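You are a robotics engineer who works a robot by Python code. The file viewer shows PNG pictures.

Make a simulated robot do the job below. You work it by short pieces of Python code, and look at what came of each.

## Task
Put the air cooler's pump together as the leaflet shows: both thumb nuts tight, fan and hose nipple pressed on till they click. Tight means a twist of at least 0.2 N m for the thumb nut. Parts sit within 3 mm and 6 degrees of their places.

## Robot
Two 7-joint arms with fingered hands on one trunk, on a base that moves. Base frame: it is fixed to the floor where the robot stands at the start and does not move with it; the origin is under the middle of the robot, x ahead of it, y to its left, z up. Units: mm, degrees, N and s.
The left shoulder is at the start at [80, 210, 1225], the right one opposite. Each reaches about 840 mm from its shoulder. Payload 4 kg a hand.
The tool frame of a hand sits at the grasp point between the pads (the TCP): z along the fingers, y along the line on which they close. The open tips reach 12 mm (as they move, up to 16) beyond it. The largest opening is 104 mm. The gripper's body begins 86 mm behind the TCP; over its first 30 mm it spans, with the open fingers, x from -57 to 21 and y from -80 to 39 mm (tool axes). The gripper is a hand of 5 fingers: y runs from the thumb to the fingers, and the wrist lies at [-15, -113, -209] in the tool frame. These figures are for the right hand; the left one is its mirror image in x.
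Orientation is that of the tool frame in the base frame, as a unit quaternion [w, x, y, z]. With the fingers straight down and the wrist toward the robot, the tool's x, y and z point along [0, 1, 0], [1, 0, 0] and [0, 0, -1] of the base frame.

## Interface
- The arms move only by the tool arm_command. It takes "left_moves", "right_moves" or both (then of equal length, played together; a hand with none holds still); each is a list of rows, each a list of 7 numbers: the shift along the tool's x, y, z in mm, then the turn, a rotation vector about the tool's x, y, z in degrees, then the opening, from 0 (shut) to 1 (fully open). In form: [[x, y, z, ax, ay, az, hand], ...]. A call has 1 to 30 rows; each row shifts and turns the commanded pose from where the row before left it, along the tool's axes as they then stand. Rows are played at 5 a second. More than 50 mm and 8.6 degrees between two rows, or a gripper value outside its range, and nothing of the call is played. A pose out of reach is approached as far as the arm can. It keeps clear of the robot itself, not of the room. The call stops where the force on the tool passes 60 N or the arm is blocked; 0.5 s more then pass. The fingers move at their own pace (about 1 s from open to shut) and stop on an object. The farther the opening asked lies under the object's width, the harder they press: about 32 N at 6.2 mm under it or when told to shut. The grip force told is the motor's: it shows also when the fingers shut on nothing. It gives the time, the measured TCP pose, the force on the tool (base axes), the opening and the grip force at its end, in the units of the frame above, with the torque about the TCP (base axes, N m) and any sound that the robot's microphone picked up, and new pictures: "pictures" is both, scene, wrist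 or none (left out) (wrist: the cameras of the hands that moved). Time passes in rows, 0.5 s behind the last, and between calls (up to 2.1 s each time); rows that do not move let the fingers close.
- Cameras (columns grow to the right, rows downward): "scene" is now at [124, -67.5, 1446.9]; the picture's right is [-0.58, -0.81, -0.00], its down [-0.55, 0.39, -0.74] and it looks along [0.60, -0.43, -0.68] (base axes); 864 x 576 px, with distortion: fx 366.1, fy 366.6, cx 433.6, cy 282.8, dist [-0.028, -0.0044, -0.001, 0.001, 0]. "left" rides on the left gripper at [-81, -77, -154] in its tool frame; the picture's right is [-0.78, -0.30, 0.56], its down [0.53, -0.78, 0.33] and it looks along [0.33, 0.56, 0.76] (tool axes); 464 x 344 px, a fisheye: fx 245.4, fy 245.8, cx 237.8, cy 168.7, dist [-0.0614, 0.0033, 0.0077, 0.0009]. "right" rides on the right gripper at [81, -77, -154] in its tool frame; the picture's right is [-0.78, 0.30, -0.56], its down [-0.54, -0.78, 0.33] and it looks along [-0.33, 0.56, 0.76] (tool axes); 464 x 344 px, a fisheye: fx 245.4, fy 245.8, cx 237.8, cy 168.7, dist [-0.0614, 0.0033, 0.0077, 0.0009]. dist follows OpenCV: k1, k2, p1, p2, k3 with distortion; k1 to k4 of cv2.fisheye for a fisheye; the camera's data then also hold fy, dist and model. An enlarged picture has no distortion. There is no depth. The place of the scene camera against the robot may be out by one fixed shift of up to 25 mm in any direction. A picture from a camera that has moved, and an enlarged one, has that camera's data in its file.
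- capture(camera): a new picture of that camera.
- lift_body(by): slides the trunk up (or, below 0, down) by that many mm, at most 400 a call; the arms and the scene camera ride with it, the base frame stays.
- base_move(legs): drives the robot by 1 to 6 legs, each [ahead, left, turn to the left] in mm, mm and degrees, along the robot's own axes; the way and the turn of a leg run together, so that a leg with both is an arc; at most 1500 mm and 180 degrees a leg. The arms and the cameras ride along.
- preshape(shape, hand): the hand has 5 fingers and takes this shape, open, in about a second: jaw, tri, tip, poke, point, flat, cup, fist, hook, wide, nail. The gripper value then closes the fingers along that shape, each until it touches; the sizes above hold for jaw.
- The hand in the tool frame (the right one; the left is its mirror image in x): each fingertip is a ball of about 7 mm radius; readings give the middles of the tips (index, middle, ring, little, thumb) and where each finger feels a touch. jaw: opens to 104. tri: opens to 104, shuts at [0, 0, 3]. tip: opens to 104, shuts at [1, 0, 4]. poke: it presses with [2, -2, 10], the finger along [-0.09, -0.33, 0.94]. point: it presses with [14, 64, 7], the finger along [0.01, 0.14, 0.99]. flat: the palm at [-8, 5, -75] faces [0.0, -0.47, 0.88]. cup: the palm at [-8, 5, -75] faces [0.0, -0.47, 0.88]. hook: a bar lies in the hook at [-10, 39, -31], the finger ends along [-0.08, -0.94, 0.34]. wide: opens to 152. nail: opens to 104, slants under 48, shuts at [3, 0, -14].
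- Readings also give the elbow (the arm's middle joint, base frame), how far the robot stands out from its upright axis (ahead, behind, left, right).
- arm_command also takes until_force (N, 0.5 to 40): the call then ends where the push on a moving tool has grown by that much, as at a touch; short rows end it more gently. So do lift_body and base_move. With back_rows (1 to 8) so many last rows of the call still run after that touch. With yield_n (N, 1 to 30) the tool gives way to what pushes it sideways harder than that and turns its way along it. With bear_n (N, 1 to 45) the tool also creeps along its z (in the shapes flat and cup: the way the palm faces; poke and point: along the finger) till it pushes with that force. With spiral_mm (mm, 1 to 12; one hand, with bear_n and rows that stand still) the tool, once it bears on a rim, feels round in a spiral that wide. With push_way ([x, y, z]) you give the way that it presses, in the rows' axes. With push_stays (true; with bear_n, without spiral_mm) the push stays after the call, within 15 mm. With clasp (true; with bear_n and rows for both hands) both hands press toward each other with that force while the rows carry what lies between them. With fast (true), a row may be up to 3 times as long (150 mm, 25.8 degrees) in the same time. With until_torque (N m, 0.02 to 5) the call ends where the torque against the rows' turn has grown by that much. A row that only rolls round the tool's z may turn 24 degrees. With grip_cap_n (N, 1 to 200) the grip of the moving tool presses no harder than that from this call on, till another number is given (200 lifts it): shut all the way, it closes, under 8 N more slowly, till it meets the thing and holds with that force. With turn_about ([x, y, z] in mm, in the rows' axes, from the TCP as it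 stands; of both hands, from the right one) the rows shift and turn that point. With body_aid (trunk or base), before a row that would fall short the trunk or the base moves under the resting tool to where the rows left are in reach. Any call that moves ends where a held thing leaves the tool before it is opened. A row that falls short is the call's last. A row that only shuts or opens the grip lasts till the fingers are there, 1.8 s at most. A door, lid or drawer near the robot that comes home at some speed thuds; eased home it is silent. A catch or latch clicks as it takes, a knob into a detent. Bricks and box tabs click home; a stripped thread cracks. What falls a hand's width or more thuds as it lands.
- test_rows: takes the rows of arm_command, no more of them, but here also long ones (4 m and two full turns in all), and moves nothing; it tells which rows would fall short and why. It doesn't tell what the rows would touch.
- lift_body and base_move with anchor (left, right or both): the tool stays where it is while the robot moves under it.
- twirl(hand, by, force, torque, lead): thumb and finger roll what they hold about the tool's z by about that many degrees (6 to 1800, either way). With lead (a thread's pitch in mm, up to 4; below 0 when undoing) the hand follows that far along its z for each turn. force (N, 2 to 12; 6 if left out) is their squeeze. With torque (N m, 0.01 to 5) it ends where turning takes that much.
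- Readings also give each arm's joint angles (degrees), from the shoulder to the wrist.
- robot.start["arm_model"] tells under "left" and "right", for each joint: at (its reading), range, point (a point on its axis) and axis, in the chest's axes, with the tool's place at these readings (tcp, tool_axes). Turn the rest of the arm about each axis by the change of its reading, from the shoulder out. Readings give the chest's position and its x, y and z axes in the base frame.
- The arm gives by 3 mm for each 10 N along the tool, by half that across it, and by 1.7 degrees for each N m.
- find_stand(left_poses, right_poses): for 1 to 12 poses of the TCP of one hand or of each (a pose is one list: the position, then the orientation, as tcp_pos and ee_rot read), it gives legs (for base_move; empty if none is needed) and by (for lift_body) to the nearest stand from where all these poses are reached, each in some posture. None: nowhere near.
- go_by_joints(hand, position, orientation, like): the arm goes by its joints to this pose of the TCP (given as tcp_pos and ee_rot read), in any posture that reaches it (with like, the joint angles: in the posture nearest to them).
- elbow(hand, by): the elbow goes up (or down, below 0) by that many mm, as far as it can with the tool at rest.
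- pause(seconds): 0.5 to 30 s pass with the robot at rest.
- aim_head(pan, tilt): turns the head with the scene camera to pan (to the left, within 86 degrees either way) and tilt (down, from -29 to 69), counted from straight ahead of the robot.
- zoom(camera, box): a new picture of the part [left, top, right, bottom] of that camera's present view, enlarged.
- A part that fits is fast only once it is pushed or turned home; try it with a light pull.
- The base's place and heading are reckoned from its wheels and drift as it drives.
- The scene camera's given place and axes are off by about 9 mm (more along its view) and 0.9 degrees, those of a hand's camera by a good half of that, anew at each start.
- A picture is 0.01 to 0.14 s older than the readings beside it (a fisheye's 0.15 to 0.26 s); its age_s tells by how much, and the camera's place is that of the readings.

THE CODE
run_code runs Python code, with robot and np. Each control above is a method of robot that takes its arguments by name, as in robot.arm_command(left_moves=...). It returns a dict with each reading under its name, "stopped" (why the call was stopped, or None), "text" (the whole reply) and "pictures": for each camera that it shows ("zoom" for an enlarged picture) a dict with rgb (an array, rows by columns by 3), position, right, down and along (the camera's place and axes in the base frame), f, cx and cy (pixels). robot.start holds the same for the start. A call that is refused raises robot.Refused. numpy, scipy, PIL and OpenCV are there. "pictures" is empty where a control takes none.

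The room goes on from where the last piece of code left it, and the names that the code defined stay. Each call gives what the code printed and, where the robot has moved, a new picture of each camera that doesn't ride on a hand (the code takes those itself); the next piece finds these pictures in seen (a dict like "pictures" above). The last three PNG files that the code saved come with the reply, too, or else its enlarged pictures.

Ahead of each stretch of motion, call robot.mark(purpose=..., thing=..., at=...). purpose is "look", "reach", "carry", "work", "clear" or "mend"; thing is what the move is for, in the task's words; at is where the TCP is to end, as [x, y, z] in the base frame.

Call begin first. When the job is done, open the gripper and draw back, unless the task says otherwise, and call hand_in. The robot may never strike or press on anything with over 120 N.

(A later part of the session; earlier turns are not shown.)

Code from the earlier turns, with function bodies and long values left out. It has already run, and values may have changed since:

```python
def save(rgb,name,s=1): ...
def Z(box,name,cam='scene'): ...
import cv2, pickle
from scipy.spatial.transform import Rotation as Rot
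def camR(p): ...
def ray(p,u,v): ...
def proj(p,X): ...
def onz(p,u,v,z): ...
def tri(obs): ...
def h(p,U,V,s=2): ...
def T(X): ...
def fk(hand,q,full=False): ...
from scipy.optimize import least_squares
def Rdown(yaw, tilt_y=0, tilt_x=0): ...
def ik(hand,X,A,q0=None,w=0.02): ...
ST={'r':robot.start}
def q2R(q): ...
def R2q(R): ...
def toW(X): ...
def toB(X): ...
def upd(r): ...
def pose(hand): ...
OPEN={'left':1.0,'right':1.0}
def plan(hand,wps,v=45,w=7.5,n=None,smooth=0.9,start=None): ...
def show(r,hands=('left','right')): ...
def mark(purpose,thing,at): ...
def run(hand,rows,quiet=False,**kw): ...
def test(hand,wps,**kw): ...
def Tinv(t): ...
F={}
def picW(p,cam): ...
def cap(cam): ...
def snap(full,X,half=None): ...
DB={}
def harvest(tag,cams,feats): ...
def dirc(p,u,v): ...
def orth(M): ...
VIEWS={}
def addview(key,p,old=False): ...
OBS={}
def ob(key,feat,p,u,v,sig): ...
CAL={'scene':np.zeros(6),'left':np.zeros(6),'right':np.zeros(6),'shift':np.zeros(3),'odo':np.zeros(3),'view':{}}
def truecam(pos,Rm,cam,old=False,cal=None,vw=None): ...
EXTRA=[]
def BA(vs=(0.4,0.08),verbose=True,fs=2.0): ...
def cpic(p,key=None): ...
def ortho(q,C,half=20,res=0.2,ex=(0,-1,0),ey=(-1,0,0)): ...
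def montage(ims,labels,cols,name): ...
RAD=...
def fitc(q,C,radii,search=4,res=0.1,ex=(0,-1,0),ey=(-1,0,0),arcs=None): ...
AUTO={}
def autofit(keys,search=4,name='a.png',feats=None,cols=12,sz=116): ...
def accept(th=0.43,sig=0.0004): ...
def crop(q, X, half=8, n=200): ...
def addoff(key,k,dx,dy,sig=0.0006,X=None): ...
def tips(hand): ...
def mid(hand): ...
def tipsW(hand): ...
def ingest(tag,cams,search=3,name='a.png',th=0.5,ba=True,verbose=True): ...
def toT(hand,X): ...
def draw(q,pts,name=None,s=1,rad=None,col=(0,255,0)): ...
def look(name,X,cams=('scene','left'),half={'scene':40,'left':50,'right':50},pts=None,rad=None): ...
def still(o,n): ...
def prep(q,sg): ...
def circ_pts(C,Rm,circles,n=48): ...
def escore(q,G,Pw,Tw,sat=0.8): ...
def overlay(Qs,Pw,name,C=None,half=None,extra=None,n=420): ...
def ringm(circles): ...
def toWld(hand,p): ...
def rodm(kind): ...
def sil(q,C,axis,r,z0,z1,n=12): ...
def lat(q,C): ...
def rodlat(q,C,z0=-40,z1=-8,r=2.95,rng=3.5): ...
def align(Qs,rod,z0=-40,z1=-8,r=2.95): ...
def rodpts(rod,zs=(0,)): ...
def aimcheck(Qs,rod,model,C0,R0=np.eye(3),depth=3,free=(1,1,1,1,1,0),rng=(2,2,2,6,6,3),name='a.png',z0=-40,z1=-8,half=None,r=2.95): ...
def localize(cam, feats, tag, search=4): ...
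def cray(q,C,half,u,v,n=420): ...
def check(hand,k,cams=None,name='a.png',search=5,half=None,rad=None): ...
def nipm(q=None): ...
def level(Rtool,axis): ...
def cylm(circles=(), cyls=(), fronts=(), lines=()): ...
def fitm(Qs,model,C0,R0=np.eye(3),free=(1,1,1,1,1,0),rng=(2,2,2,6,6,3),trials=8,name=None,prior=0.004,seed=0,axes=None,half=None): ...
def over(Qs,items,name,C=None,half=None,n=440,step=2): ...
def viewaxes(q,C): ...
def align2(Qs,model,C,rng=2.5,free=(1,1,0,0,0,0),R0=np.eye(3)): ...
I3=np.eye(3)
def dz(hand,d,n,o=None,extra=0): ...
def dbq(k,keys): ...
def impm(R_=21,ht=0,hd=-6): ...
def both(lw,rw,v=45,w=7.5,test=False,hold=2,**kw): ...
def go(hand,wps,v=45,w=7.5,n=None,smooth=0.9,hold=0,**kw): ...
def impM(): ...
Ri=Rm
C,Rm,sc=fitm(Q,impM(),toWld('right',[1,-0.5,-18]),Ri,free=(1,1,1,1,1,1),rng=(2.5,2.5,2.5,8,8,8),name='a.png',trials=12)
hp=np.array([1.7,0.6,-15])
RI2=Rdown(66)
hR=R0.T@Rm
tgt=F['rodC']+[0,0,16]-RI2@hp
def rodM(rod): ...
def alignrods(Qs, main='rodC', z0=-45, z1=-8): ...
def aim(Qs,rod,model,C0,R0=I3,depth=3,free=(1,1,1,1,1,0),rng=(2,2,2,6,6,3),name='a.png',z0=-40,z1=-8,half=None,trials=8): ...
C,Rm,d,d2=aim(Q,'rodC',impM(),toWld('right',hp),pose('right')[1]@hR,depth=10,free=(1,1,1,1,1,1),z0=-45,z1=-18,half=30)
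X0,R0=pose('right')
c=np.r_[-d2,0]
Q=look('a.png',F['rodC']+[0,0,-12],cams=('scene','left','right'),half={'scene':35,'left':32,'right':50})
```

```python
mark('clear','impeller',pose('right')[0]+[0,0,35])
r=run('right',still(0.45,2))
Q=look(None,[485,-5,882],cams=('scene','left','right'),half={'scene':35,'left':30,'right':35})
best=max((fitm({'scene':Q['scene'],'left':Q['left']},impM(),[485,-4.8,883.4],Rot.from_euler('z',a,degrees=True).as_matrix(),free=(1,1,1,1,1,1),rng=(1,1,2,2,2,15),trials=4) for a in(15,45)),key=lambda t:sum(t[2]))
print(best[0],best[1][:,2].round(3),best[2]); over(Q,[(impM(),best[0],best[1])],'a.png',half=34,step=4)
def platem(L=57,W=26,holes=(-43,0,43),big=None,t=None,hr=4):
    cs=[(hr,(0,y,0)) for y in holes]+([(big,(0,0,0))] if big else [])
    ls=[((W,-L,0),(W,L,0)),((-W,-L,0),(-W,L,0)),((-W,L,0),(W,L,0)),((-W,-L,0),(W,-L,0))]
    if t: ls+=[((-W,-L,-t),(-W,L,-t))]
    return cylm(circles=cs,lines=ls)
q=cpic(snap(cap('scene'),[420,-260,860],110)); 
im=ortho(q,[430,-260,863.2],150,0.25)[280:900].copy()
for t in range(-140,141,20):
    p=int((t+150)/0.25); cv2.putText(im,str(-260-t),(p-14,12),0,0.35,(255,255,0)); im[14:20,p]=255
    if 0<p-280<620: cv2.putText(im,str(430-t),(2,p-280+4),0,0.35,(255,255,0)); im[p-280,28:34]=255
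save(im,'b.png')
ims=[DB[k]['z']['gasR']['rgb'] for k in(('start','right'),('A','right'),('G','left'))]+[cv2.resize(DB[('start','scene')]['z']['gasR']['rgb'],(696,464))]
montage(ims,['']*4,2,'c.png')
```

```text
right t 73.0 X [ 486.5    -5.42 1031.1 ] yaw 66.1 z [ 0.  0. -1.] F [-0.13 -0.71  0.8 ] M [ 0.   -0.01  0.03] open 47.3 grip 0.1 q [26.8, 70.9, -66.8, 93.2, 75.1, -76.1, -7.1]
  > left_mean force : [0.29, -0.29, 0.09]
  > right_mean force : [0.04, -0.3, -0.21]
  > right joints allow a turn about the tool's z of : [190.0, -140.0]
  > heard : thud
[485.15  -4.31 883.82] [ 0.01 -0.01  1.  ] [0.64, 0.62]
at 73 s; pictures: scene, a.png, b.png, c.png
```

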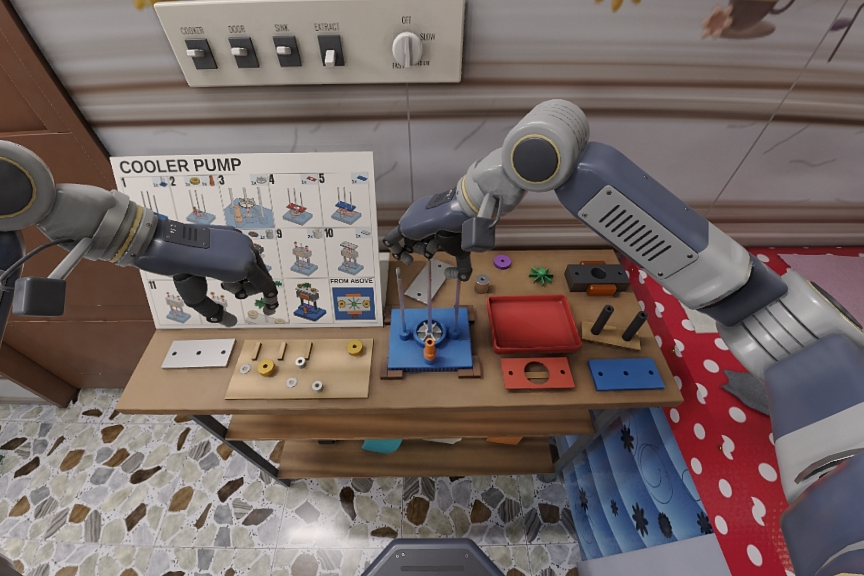

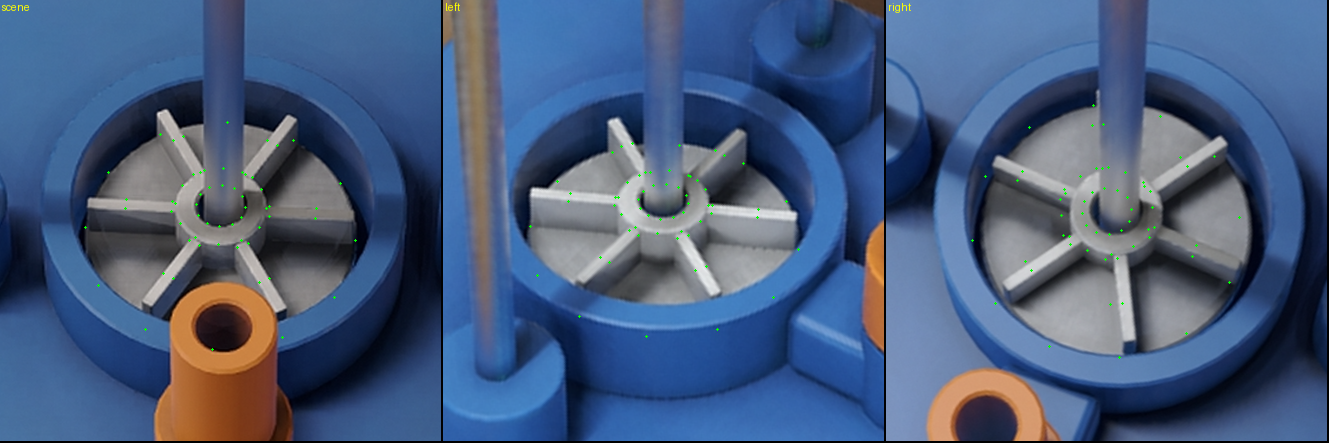

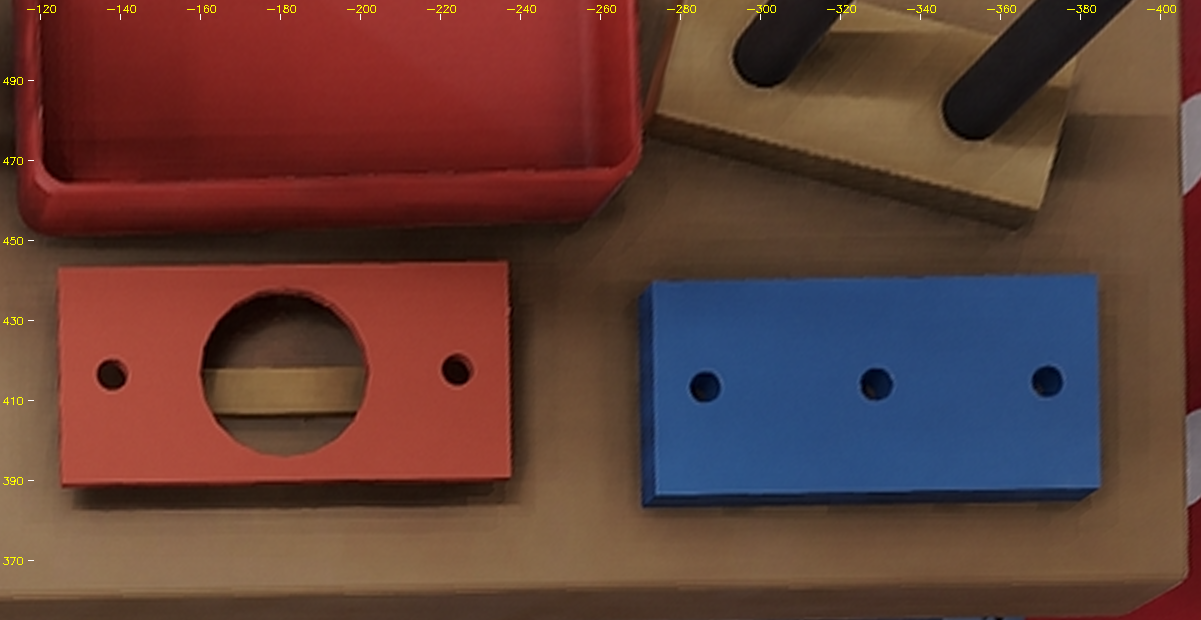

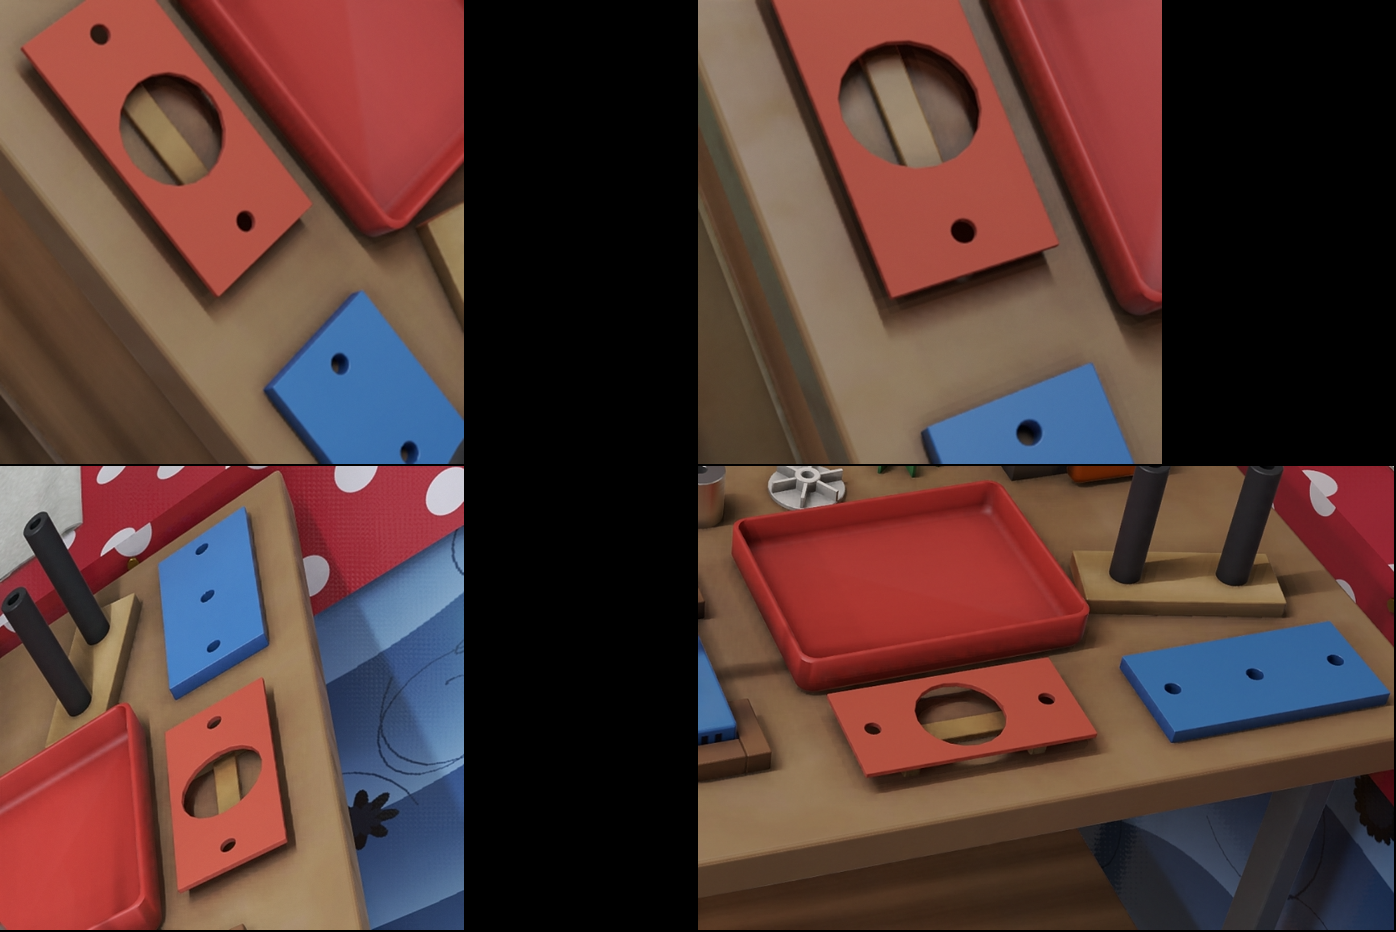

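```python
def rowdir(a,b): d=F[a]-F[b]; d[2]=0; return d/np.linalg.norm(d)
eg=rowdir('gasL','gasR'); yawg=np.degrees(np.arctan2(-eg[0],eg[1])); print(yawg)
RG=Rdown(yawg,25); Gg=F['gasR']-4.5*eg-[0,0,1.0]
X0,R0=pose('right')
wps=[(X0+[0,0,36],R0,0.45),([452,-95,1075],Rdown(40,9),0.6),(Gg+[0,-6,75],RG,0.8)]
test('right',wps+[(Gg,RG,0.6)],v=40)
mark('reach','red gasket',Gg)
r=go('right',wps,v=40,smooth=0.6)
r=upd(robot.preshape(shape='tip',hand='right')); OPEN['right']=1.0
```

```text
0.7971675366448274
14 every row is in reach
right fingertips at the last pose, as now bent (base frame): [[514.0, -620.0, 875.0], [472.0, -628.0, 902.0], [463.0, -643.0, 902.0], [457.0, -654.0, 903.0], [456.0, -596.0, 875.0]]
right t 75.8 X [ 415.49 -236.11  935.4 ] yaw 1.1 z [-0.    0.42 -0.91] F [-0.85 -0.04  0.2 ] M [-0.03  0.01  0.  ] open 79.5 grip 0.1 q [97.3, 34.2, -85.8, 117.9, 55.3, -74.2, 15.1]
  > right joints allow a turn about the tool's z of : [130.0, -200.0]
at 77 s; pictures: scene
```

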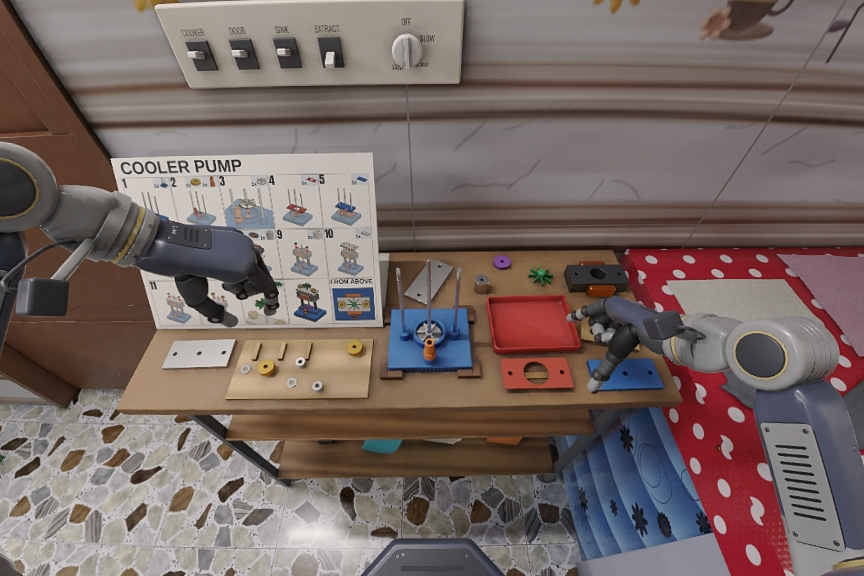

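```python
mtR=np.array([0.2,-0.7,3.3])
r=go('right',[(Gg+[-1,0,18]-RG@mtR,RG,0.56)],v=22,hold=2,grip_cap_n=200)
print(tips('right')[[0,4]],tipsW('right')[[0,4]])
harvest('H',['right'],['gasL','gasR','rotor','plBn','plBf','nutR','spB','slinger']); harvest('H',['scene'],['gasL','rotor','nutR'])
for c in('scene','right'): addview(('H',c),DB[('H',c)]['full'])
autofit([('H','scene'),('H','right')],4,'b.png'); print({k[1][0]+k[2]:(round(v[1],2),v[2][:2].round(1).tolist()) for k,v in AUTO.items()}); accept(0.5)
Q=look('a.png',[450,-215,865],cams=('scene','right','left'),half={'scene':30,'right':50,'left':16},pts=tipsW('right')[[0,4]],rad=7)
```

```text
right t 78.4 X [ 418.91 -230.09  884.8 ] yaw 1.1 z [-0.    0.42 -0.91] F [-0.03  0.32  0.2 ] M [0.04 0.01 0.  ] open 56.7 grip 0.2 q [105.4, 28.6, -96.5, 112.9, 50.8, -68.2, 8.1]
  > left_mean force : [0.05, -0.08, -0.29]
  > right_mean force : [-0.06, -0.16, -0.01]
  > right joints allow a turn about the tool's z of : [140.0, -190.0]
[[ -0.2  36.    3.9]
 [  0.2 -36.8   2.7]] [[ 454.89 -227.94  881.32]
 [ 382.11 -229.46  882.3 ]]
{'sgasL': (0.71, [0.1, -0.2]), 'srotor': (0.58, [-0.1, 0.0]), 'snutR': (0.61, [0.1, -0.1]), 'rgasL': (0.71, [-1.3, -1.3]), 'rgasR': (0.71, [-1.2, -0.9]), 'rrotor': (0.5, [-1.4, -1.3]), 'rplBn': (0.71, [-2.1, -2.1]), 'rplBf': (0.67, [-2.3, -1.8]), 'rnutR': (0.5, [-1.5, -2.3]), 'rslinger': (0.62, [-2.2, -1.2])}
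at 78 s; pictures: scene, b.png, a.png
```

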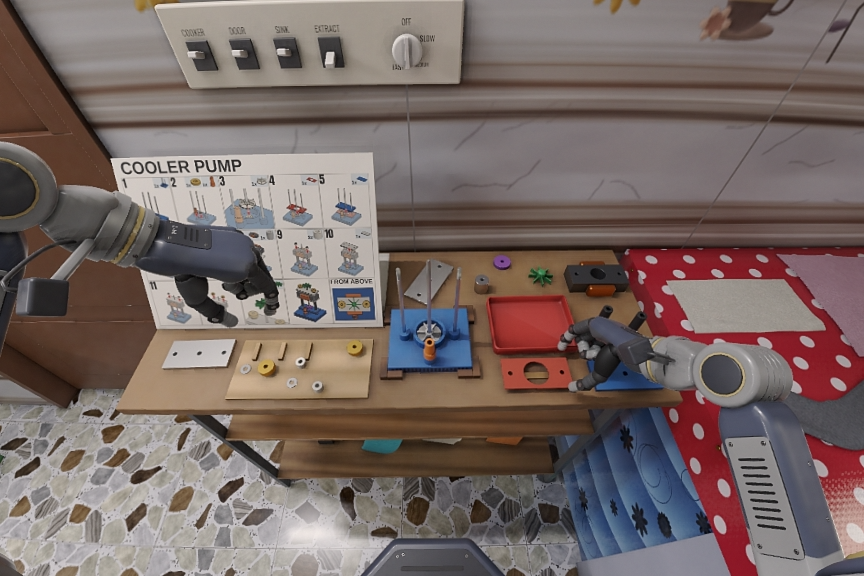

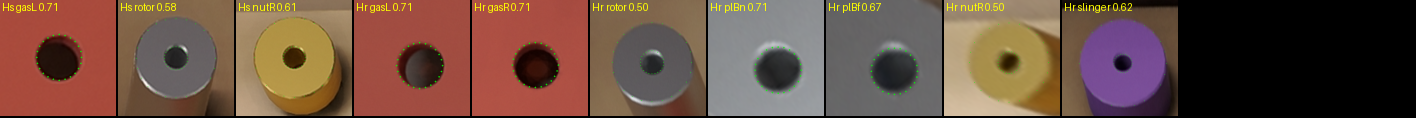

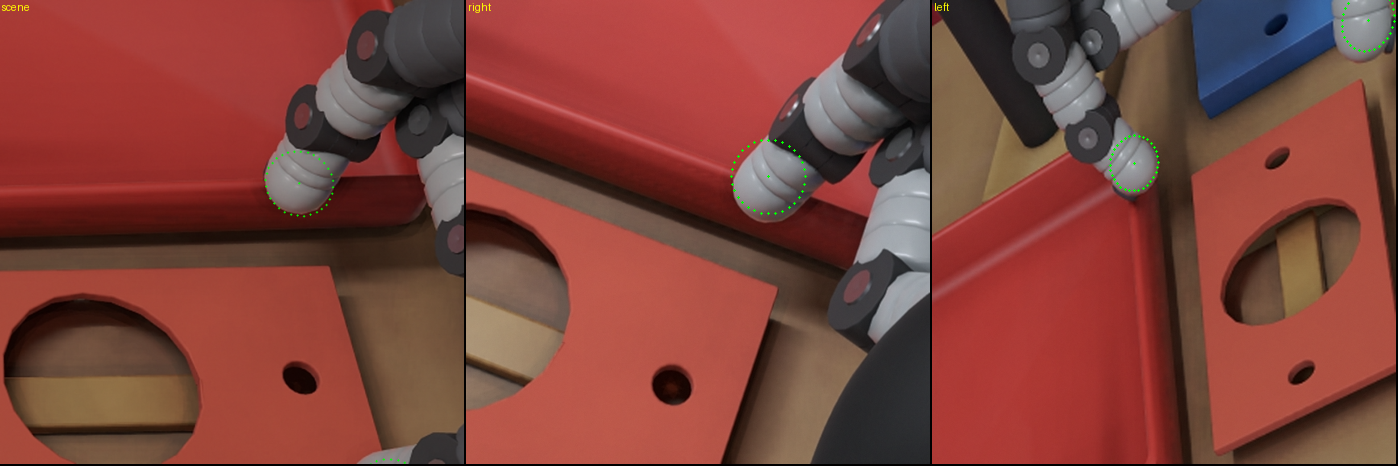

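```python
for k in [k for k in OBS if k[:2] in(('C','left'),)]: del OBS[k]
LOOSE={('B','left'),('D','left'),('pre','right'),('E','left')}
import inspect
def BA(vs=(0.7,0.1),verbose=True,fs=2.0):
    feats=sorted(set(k[2] for k in OBS)); views=sorted(set(k[:2] for k in OBS)); fi={f:i for i,f in enumerate(feats)}
    byv={v:[k for k in OBS if k[:2]==v] for v in views}
    Dv={v:(np.array([fi[k[2]] for k in byv[v]]),np.array([OBS[k][0] for k in byv[v]]),np.array([OBS[k][1] for k in byv[v]])) for v in views}
    SG={v:np.array([vs[0]]*3+[vs[1]]*3)*(3 if v in LOOSE else (0.25 if v[1]=='scene' else 1)) for v in views}
    def un(x):
        cal={'scene':x[0:6],'left':x[6:12],'right':x[12:18],'shift':x[18:21],'odo':x[21:24]}
        cal['view']={v:x[24+6*i:30+6*i] for i,v in enumerate(views)}
        return cal,x[24+6*len(views):].reshape(-1,3)
    def res(x,det=False):
        cal,X=un(x); out=[];dd={}
        for v in views:
            p,Rr=truecam(VIEWS[v][0],VIEWS[v][1],v[1],VIEWS[v][2],cal,cal['view'][v])
            idx,D,sg=Dv[v]; c=(X[idx]-p)@Rr; dist=np.linalg.norm(c,axis=1); e=c/dist[:,None]-D
            r=e/sg[:,None]; n=np.linalg.norm(r,axis=1); wgt=np.sqrt(np.log1p((n/fs)**2)+1e-12)*fs/(n+1e-9)
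            out.append((r*wgt[:,None]).ravel())
            if det:
                for k,ee,di in zip(byv[v],e,dist): dd[k]=np.linalg.norm(ee)*di
            out.append(cal['view'][v]/SG[v])
        out+= [cal['scene']/[4,4,7,.55,.55,.55],cal['left']/[2.5,2.5,4,.33,.33,.33],cal['right']/[2.5,2.5,4,.33,.33,.33],cal['shift']/12,cal['odo']/[6,6,.6]]
        out.append(((X-X0)/50).ravel()); Xd={f:X[fi[f]] for f in feats}
        for e in EXTRA: out.append(np.atleast_1d(e(Xd)))
        return dd if det else np.concatenate(out)
    X0=np.array([F[f] for f in feats])
    x=np.r_[CAL['scene'],CAL['left'],CAL['right'],CAL['shift'],CAL['odo'],np.concatenate([CAL['view'].get(v,np.zeros(6)) for v in views]),X0.ravel()]
    s=least_squares(res,x,x_scale='jac',max_nfev=25); cal,X=un(s.x); CAL.update(cal)
    for f in feats: F[f]=X[fi[f]]
    if verbose:
        sd=np.sqrt(np.diag(np.linalg.inv(s.jac.T@s.jac))); dd=res(s.x,True); print('cost',s.cost,'n',len(OBS))
        for i,k in enumerate(['scene','left','right']): print(k,CAL[k],'+-',sd[6*i:6*i+6])
        print('worst',[(k,round(float(dd[k]),1)) for k in sorted(dd,key=dd.get)[::-1][:4]])
        print({v[0]+v[1][0]:CAL['view'][v].round(1).tolist() for v in views if v[1]!='scene'})
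EXTRA[1:]=[lambda X:(X['imp0'][2]-9.9-850.6)/0.5]   # table height as felt by the nails
BA()
for k in('gasL','gasR','rodL','rodC','rodR','covL','covR','wA'): print(k,F[k])
Qh={'scene':cpic(Q['scene']['raw'],('H','scene')),'right':cpic(Q['right']['raw'],('H','right')),'left':cpic(Q['left']['raw'],('G','left'))}
tl=cylm(lines=[((0,-25,0),(0,35,0))])
Ct,_,sc=fitm(Qh,tl,[459,-215,851],Rot.from_euler('z',1.2,degrees=True).as_matrix(),free=(1,0,1,0,0,0),rng=(3,1,2,1,1,1)); print('tray foot',Ct,sc)
Cg,_,sc=fitm(Qh,cylm(lines=[((0,-20,0),(0,35,0))]),[445,-215,F['gasR'][2]],Rot.from_euler('z',0.8,degrees=True).as_matrix(),free=(1,0,0,0,0,0),rng=(2,1,2,1,1,1)); print('gasket edge',Cg,sc)
X,e=tri([(Q['right'],792-466,108),(Q['left'],1086-932,138)]); print('DIP disc',X,toT('right',X),e)
over(Qh,[(tl,Ct,I3),(tl,Ct+[0,0,17.5],I3),(tl,Cg,I3)],'a.png',half=35)
```

```text
cost 34.75000490720021 n 224
scene [-0.55  0.06  6.45  0.69  0.34  0.24] +- [1.68 3.16 3.56 0.06 0.09 0.09]
left [-3.06  0.99  5.07 -0.06  0.21 -0.02] +- [0.83 0.76 0.96 0.09 0.08 0.11]
right [ 0.9   2.19  2.35  0.05  0.19 -0.43] +- [0.85 0.75 1.08 0.09 0.08 0.1 ]
worst [(('start', 'scene', 'thrust0'), 0.4), (('start', 'scene', 'rotor'), 0.4), (('start', 'left', 'wA'), 0.3), (('start', 'left', 'thrust0'), 0.3)]
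{'Al': [-0.1, -0.5, -0.3, -0.0, 0.0, -0.0], 'Ar': [0.7, -0.3, -0.0, -0.0, 0.0, 0.0], 'Bl': [-0.6, 1.1, 1.2, -0.0, 0.0, -0.1], 'Dl': [1.2, -0.9, 0.5, -0.1, 0.1, 0.1], 'Dr': [-0.4, 0.2, -0.1, 0.0, 0.0, -0.0], 'El': [0.3, -0.4, 1.6, -0.0, -0.1, -0.1], 'Er': [-0.5, 0.5, -0.0, 0.0, 0.0, -0.0], 'Gl': [0.1, 0.4, -0.1, 0.1, 0.0, -0.0], 'Gr': [-0.1, -0.2, 0.1, 0.0, -0.1, 0.0], 'Hr': [0.3, 0.1, 0.2, 0.0, -0.0, 0.0], 'prer': [1.7, 1.8, -1.3, -0.1, 0.0, 0.0], 'startl': [-0.1, 0.5, 0.0, 0.0, -0.0, 0.0], 'startr': [-0.1, -0.7, -0.0, -0.0, -0.0, -0.0]}
gasL [ 415.58 -137.61  862.91]
gasR [ 416.68 -223.78  862.96]
rodL [ 483.56   38.6  1043.39]
rodC [ 483.95   -4.46 1059.28]
rodR [ 484.5   -47.62 1043.34]
covL [ 414.81 -288.25  857.96]
covR [ 416.02 -374.53  857.94]
wA [426.91 306.48 857.41]
tray foot [ 454.44 -215.    853.19] [0.81, 0.85, 0.74]
gasket edge [ 443.11 -215.    862.96] [0.71, 0.72, 0.42]
DIP disc [ 462.19 -227.41  895.7 ] [ 6.23 43.36 -8.93] [0.8, 0.8]
at 78 s; pictures: a.png
```

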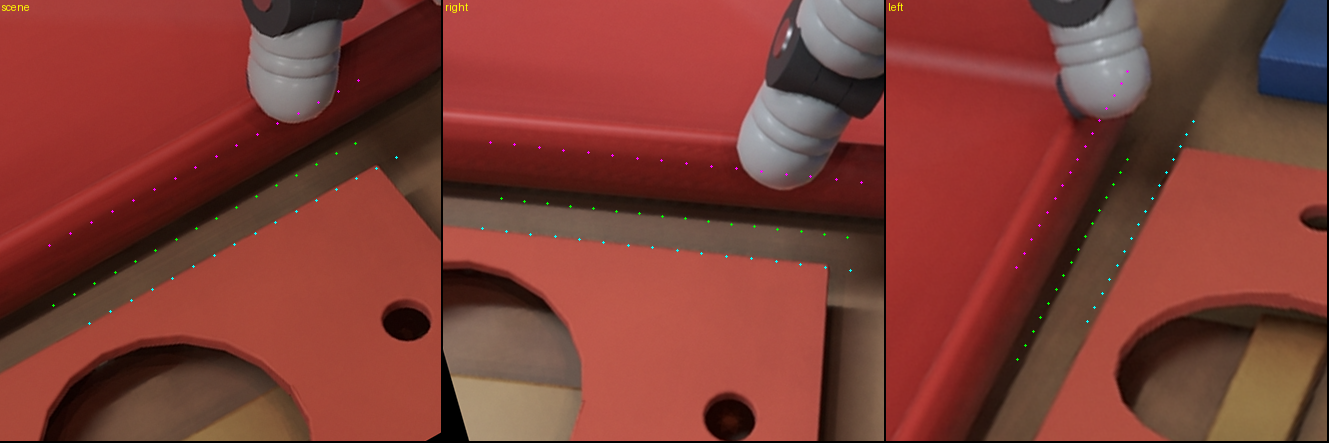

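```python
X0,R0=pose('right'); R1=R0@Rot.from_rotvec([np.radians(-1.5),0,0]).as_matrix()
r=go('right',[(X0+[-4.3,0.3,-7],R1,0.56),(X0+[-4.3,0.3,-19.4],R1,0.56)],v=4.5,smooth=0.4,hold=1,until_force=4)
print(tipsW('right')[[0,4]])
Q=look('a.png',[417,-215,863],cams=('scene','right','left'),half={'scene':35,'right':70,'left':22},pts=tipsW('right')[[0,4]],rad=7)
```

```text
right t 80.2 X [ 413.87 -230.49  865.1 ] yaw 0.4 z [ 0.01  0.42 -0.91] F [-0.53 -0.55  0.4 ] M [-0.01  0.02  0.01] open 57.3 grip 0.0 q [104.0, 44.8, -109.2, 111.9, 54.9, -49.8, 18.1]
  > right joints allow a turn about the tool's z of : [140.0, -190.0]
[[ 449.93 -228.75  862.23]
 [ 377.12 -229.45  861.98]]
at 80 s; pictures: scene, a.png
```

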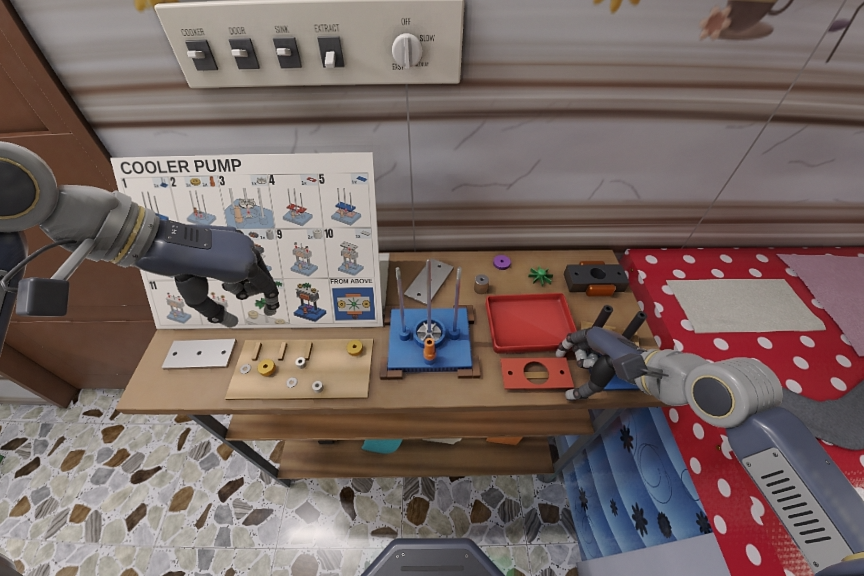

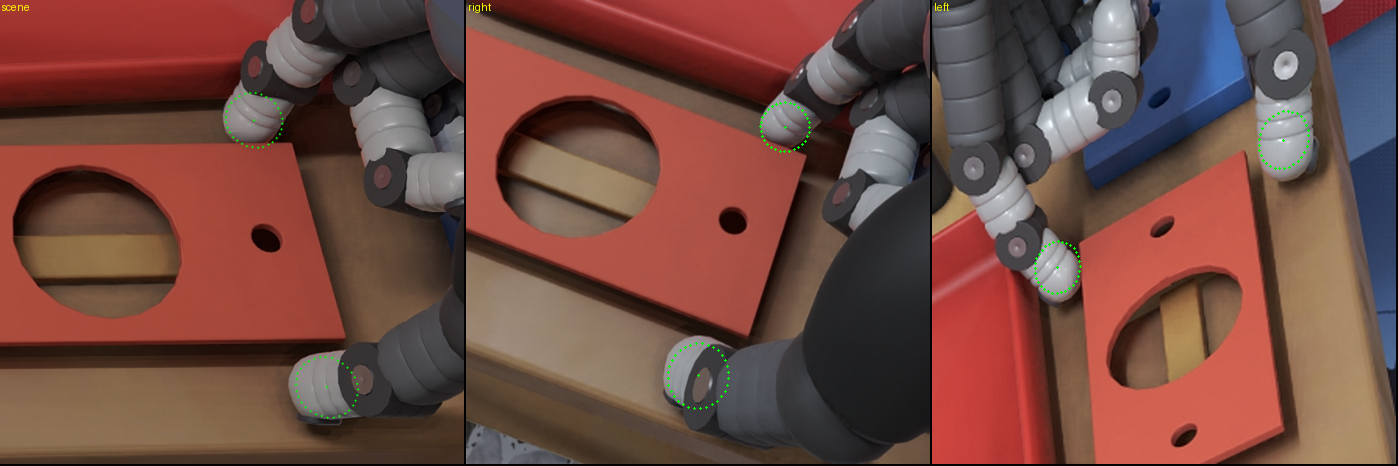

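```python
r=run('right',dz('right',[1.5,0,0],1)+still(0,1),grip_cap_n=15)
print(tips('right')[[0,4]])
gasM=platem(56,26.8,holes=(-43,43),big=20.8,hr=3.85)
Q=look(None,[416,-181,863],cams=('scene','right','left'),half={'scene':48,'right':85,'left':26})
Cg=(F['gasL']+F['gasR'])/2
C,Rm,sc=fitm(Q,gasM,Cg,Rot.from_euler('z',yawg,degrees=True).as_matrix(),free=(1,1,1,1,1,1),rng=(2,2,2,2,4,2),name='a.png'); print(C,Rot.from_matrix(Rm).as_rotvec(degrees=True),sc)
```

```text
right t 81.5 X [ 415.44 -231.13  865.5 ] yaw 0.4 z [ 0.01  0.42 -0.91] F [-0.23 -0.75  0.6 ] M [ 0.01  0.   -0.03] open 47.4 grip 14.7 q [102.7, 46.3, -109.4, 111.6, 55.2, -48.5, 19.5]
  > right_touch : [[1.1, 27.4, 4.0], None, None, None, [0.2, -27.1, 3.4]]
  > right joints allow a turn about the tool's z of : [140.0, -190.0]
[[ -0.3  31.7   4. ]
 [ -0.3 -32.    2.5]]
[ 416.82 -181.55  860.54] [-0.43 -1.64  0.76] [0.76, 0.54, 0.25]
at 81 s; pictures: scene, a.png
```

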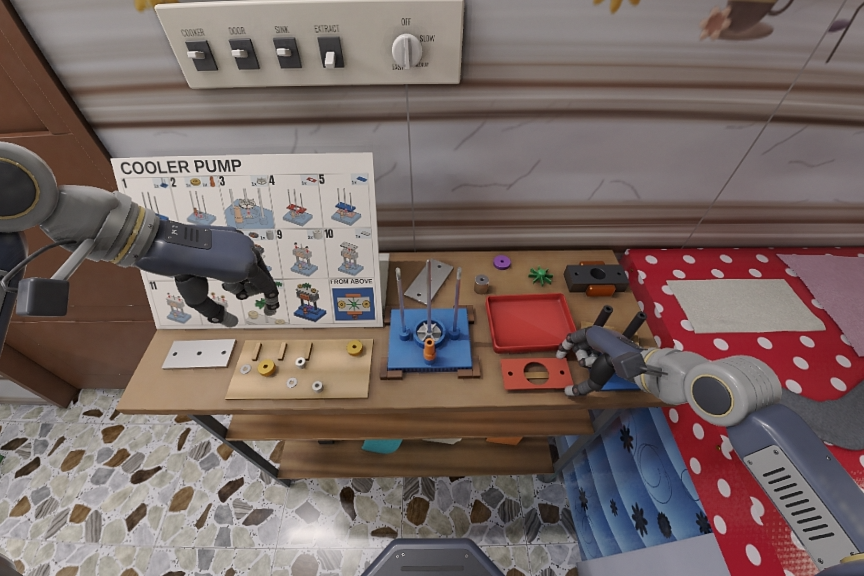

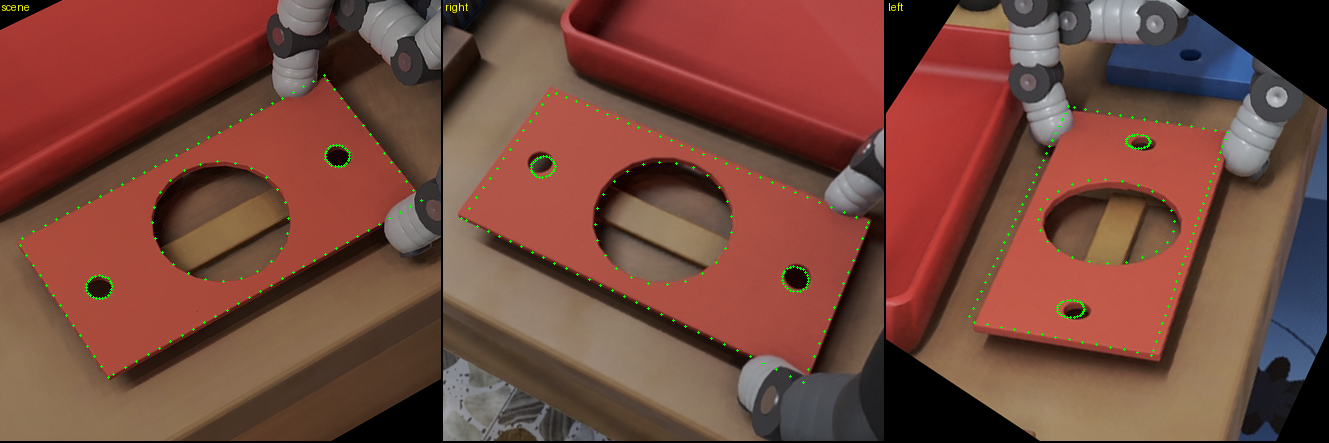

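```python
VW={}
def cpic(p,key=None):
    old=key is not None and key[0] in('start','pre')
    vw=CAL['view'].get(key) if key is not None else VW.get((ST['r']['time'],p['cam']))
    pos,Rr=truecam(np.array(p['position']),orth(camR(p)),p['cam'],old,None,vw)
    q=dict(p); q['position']=pos; q['right'],q['down'],q['along']=Rr.T; q['raw']=p; return q
F['nipTop']=np.array([437.0,-5.0,925.0]); RAD['nipTop']=[4.0,7.4]
STATIC=['rotor','slinger','plBn','plBf','plBc','covL','covR','staL','staR','tubeL','tubeR','nutR','nutL','spA','spB','wB','wA','plAr','plAl']
def loc(cam,feats=None,maxn=6,th=0.5,verbose=True):
    key=(ST['r']['time'],cam); VW.pop(key,None); full=cap(cam); qf=cpic(full); feats=feats or STATIC; H,W=full['rgb'].shape[:2]; c=[]
    for k in feats:
        d=F[k]-qf['position']
        if d@qf['along']<0.55*np.linalg.norm(d): continue
        u,v=proj(full,F[k])[0]
        if 10<u<W-10 and 10<v<H-10: c.append((np.linalg.norm(d),k))
    c.sort(); obs=[]
    for _,k in c:
        if len(obs)>=maxn: break
        z=snap(full,F[k],None if cam=='scene' else 30)
        if z is None: continue
        q=cpic(z); X,sc,_=fitc(q,F[k],RAD[k],4,0.125)
        if sc>th: obs.append((k,dirc(z,*proj(q,X)[0])))
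    if not obs: print(cam,'no features'); return
    pos,Rm=np.array(full['position']),orth(camR(full)); sg=np.array([.7]*3+[.1]*3)*(0.3 if cam=='scene' else 1.2)
    def res(v):
        p,Rr=truecam(pos,Rm,cam,False,None,v); cc=(np.array([F[k] for k,_ in obs])-p)@Rr; cc/=np.linalg.norm(cc,axis=1)[:,None]
        return np.r_[((cc-np.array([d for _,d in obs]))/0.0005).ravel(),v/sg]
    s=least_squares(res,np.zeros(6),loss='soft_l1',f_scale=2); VW[key]=s.x
    if verbose: print('loc',cam,[k for k,_ in obs],s.x.round(2),'res %.1f'%np.sqrt(np.mean(s.fun[:-6]**2)))
def tpose(hand):
    # tool pose corrected by the hand camera's location
    X,R_=pose(hand); v=VW.get((ST['r']['time'],hand))
    if v is None: return X,R_
    cpos=X+R_@np.array([81 if hand=='right' else -81,-77,-154.]); dR=Rot.from_rotvec(np.radians(v[3:])).as_matrix()
    return cpos+v[:3]+dR@(X-cpos),dR@R_
def rv(Rm): return Rot.from_matrix(Rm).as_rotvec(degrees=True).round(2)
mark('carry','red gasket',[484.5,-52,890])
X0,R0=pose('right')
r=go('right',[(X0+[-2,0,35],R0,0)],v=12,hold=2)
for c in('right','left'): loc(c)
Q=look(None,Cg+[0,0,35],cams=('scene','right','left'),half={'scene':52,'right':85,'left':28})
C,Rm,sc=fitm(Q,gasM,Cg+[-1,0,35],Rot.from_euler('z',yawg,degrees=True).as_matrix(),free=(1,1,1,1,1,1),rng=(2,2,3,4,4,2),name='a.png',trials=12); print(C,rv(Rm),sc)
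```

```text
right t 83.0 X [ 414.25 -230.88  900.  ] yaw 0.4 z [ 0.01  0.42 -0.91] F [-0.05 -0.13  0.  ] M [-0.01 -0.02  0.  ] open 47.4 grip 15.1 q [99.6, 52.2, -105.7, 116.1, 57.6, -50.4, 25.5]
  > left_mean force : [0.16, 0.04, 0.36]
  > right_mean force : [-0.2, -0.04, 0.13]
  > right_touch : [[0.1, 26.9, 3.9], None, None, None, [0.0, -27.6, 2.3]]
  > right joints allow a turn about the tool's z of : [140.0, -190.0]
loc right ['rotor', 'staL', 'staR', 'slinger', 'plBn', 'plBc'] [-0.22  0.97 -0.44 -0.08  0.03 -0.  ] res 0.6
loc left ['nutL', 'spB', 'wB', 'spA', 'wA', 'plAr'] [ 0.21 -0.63  0.35 -0.08 -0.05  0.05] res 0.5
[ 414.68 -181.6   898.14] [ 3.58  1.16 -0.09] [0.24, 0.37, 0.32]
at 83 s; pictures: scene, a.png
```

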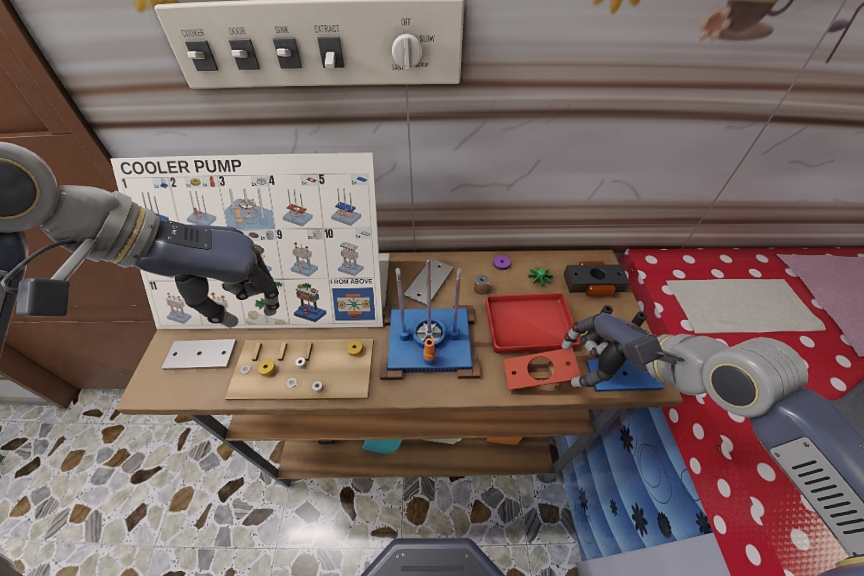

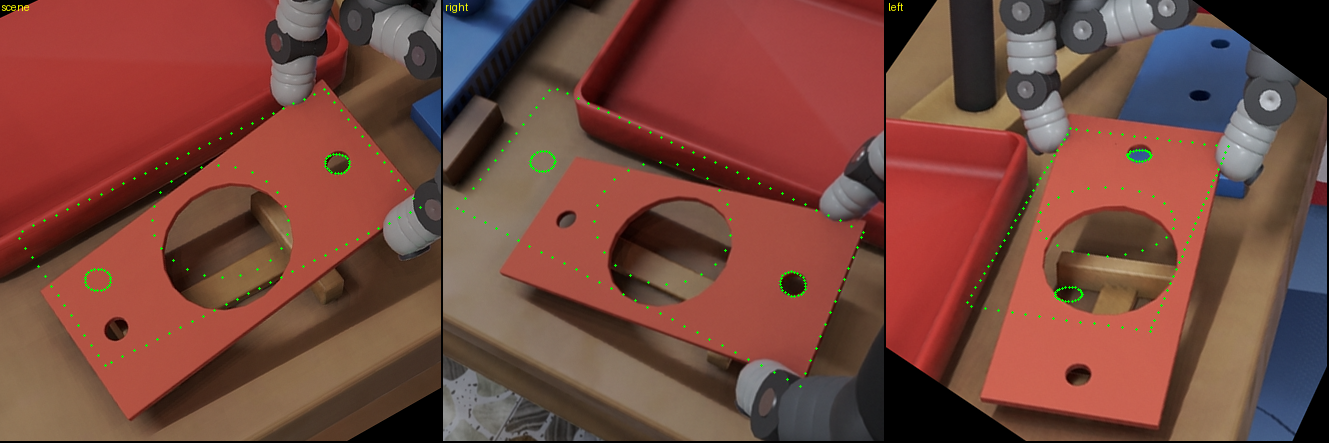

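```python
mark('mend','red gasket',X0)
X1,R1=pose('right')
r=go('right',[(X1+[1.0,0,-34.6],R1,0)],v=9,until_force=3)
r=run('right',still(0.56,1))
X1,R1=pose('right')
RG=Rdown(yawg,0)
r=go('right',[(X1+[-1.5,0,14],R1,0.56),(np.r_[(Cg-35*eg)[:2],893],RG,0.6)],v=16,smooth=0.5)
r=upd(robot.preshape(shape='tri',hand='right')); OPEN['right']=1.0; print(tips('right'))
for c in('right',): loc(c)
Q=look(None,Cg,cams=('scene','right'),half={'scene':52,'right':85})
C,Rm,sc=fitm(Q,gasM,Cg,Rot.from_euler('z',yawg,degrees=True).as_matrix(),free=(1,1,1,1,1,1),rng=(3,5,1,1,1,3),name='a.png',trials=12); print(C,rv(Rm),sc)
```

```text
right t 85.0 X [ 414.81 -229.88  864.6 ] yaw 0.4 z [ 0.01  0.42 -0.91] F [ 0.17 -0.15 -0.1 ] M [ 0.03  0.04 -0.01] open 47.4 grip 15.6 q [99.5, 53.1, -112.1, 111.8, 56.2, -42.6, 25.1]
  > right_touch : [[-0.4, 27.2, 4.0], None, None, None, [1.4, -26.8, 3.2]]
  > right joints allow a turn about the tool's z of : [140.0, -190.0]
right t 86.3 X [ 414.67 -229.83  864.6 ] yaw 0.4 z [ 0.01  0.42 -0.91] F [-0.34  0.29 -0.3 ] M [-0.02 -0.02 -0.03] open 59.3 grip 0.2 q [99.5, 53.1, -112.2, 111.8, 56.2, -42.6, 25.1]
  > left_mean force : [-0.03, -0.22, -0.08]
  > right_mean force : [-0.11, -0.25, -0.01]
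  > right joints allow a turn about the tool's z of : [140.0, -190.0]
right t 88.5 X [ 418.03 -216.24  893.4 ] yaw 0.7 z [ 0.  0. -1.] F [-0.34 -0.47  0.4 ] M [-0.    0.01  0.02] open 61.8 grip 0.2 q [79.4, 50.3, -105.1, 122.6, 22.9, -73.3, 46.0]
  > right joints allow a turn about the tool's z of : [50.0, -220.0]
[[  8.2  55.    3.3]
 [ -8.6  55.    3.9]
 [-24.8  -7.1 -54.3]
 [-35.7  -7.9 -62.4]
 [ -0.6 -58.3   1.9]]
loc right ['covR', 'rotor', 'slinger'] [ 0.47  0.68 -0.15 -0.02 -0.04  0.18] res 0.3
[ 414.71 -181.02  862.9 ] [-0.13 -0.15  0.42] [0.65, 0.81]
at 102 s; pictures: scene, a.png
```

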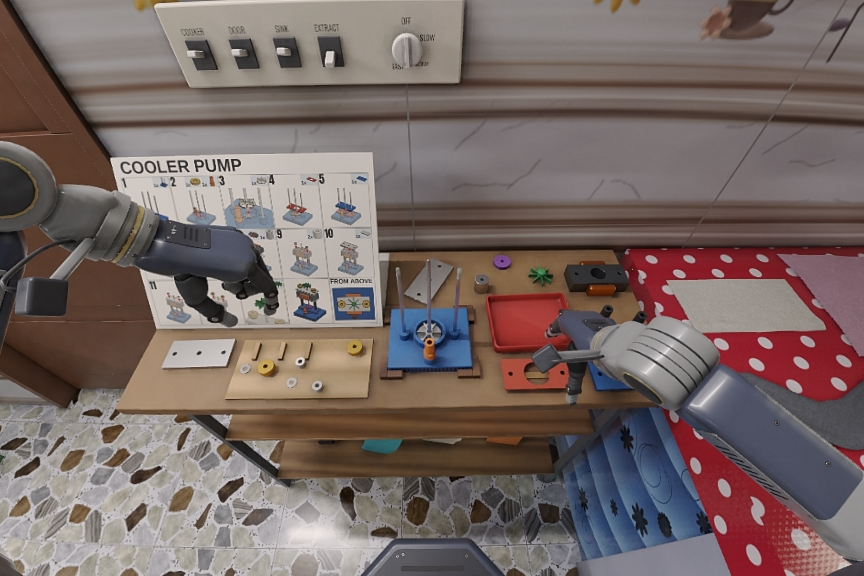

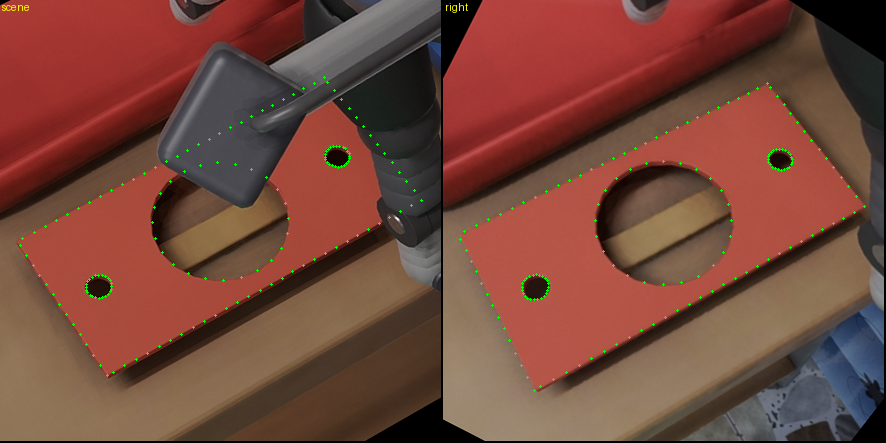

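```python
Cg=C.copy(); yawg=rv(Rm)[2]; Rg_=Rm.copy(); RG=Rdown(yawg,0,-1.3)
Gg=Cg+Rg_@[-1.3,-35,-1.0]
mark('reach','red gasket',Gg+[0,0,3])
r=go('right',[(Gg+[0,0,25],RG,0.56),(Gg+[0,0,19],RG,0.56)],v=5,hold=2,grip_cap_n=200)
print(tips('right')[[0,1,4]],tipsW('right')[[0,1,4]])
loc('right',maxn=4)
print(tpose('right')[0])
Q=look('a.png',[440,-215,865],cams=('scene','right','left'),half={'scene':35,'right':70,'left':22},pts=tipsW('right')[[0,1,4]],rad=7)
```

```text
right t 103.9 X [ 412.99 -216.64  881.1 ] yaw 0.6 z [ 0.02 -0.01 -1.  ] F [-0.55 -1.   -0.4 ] M [ 0.03  0.01 -0.02] open 56.8 grip 0.1 q [82.3, 49.2, -109.9, 122.6, 18.6, -70.7, 46.8]
  > left_mean force : [0.38, 0.12, -0.01]
  > right_mean force : [0.2, -0.13, 0.17]
  > right joints allow a turn about the tool's z of : [60.0, -230.0]
[[  8.6  36.2   4.5]
 [ -8.9  36.    4.3]
 [  0.4 -36.3   2.8]] [[ 449.18 -207.7   877.27]
 [ 449.15 -225.2   877.57]
 [ 376.75 -216.62  877.57]]
loc right ['covR', 'rotor', 'staL', 'slinger'] [ 0.02  1.16 -0.84  0.05 -0.04  0.08] res 0.4
[ 413.23 -215.23  880.24]
at 104 s; pictures: scene, a.png
```

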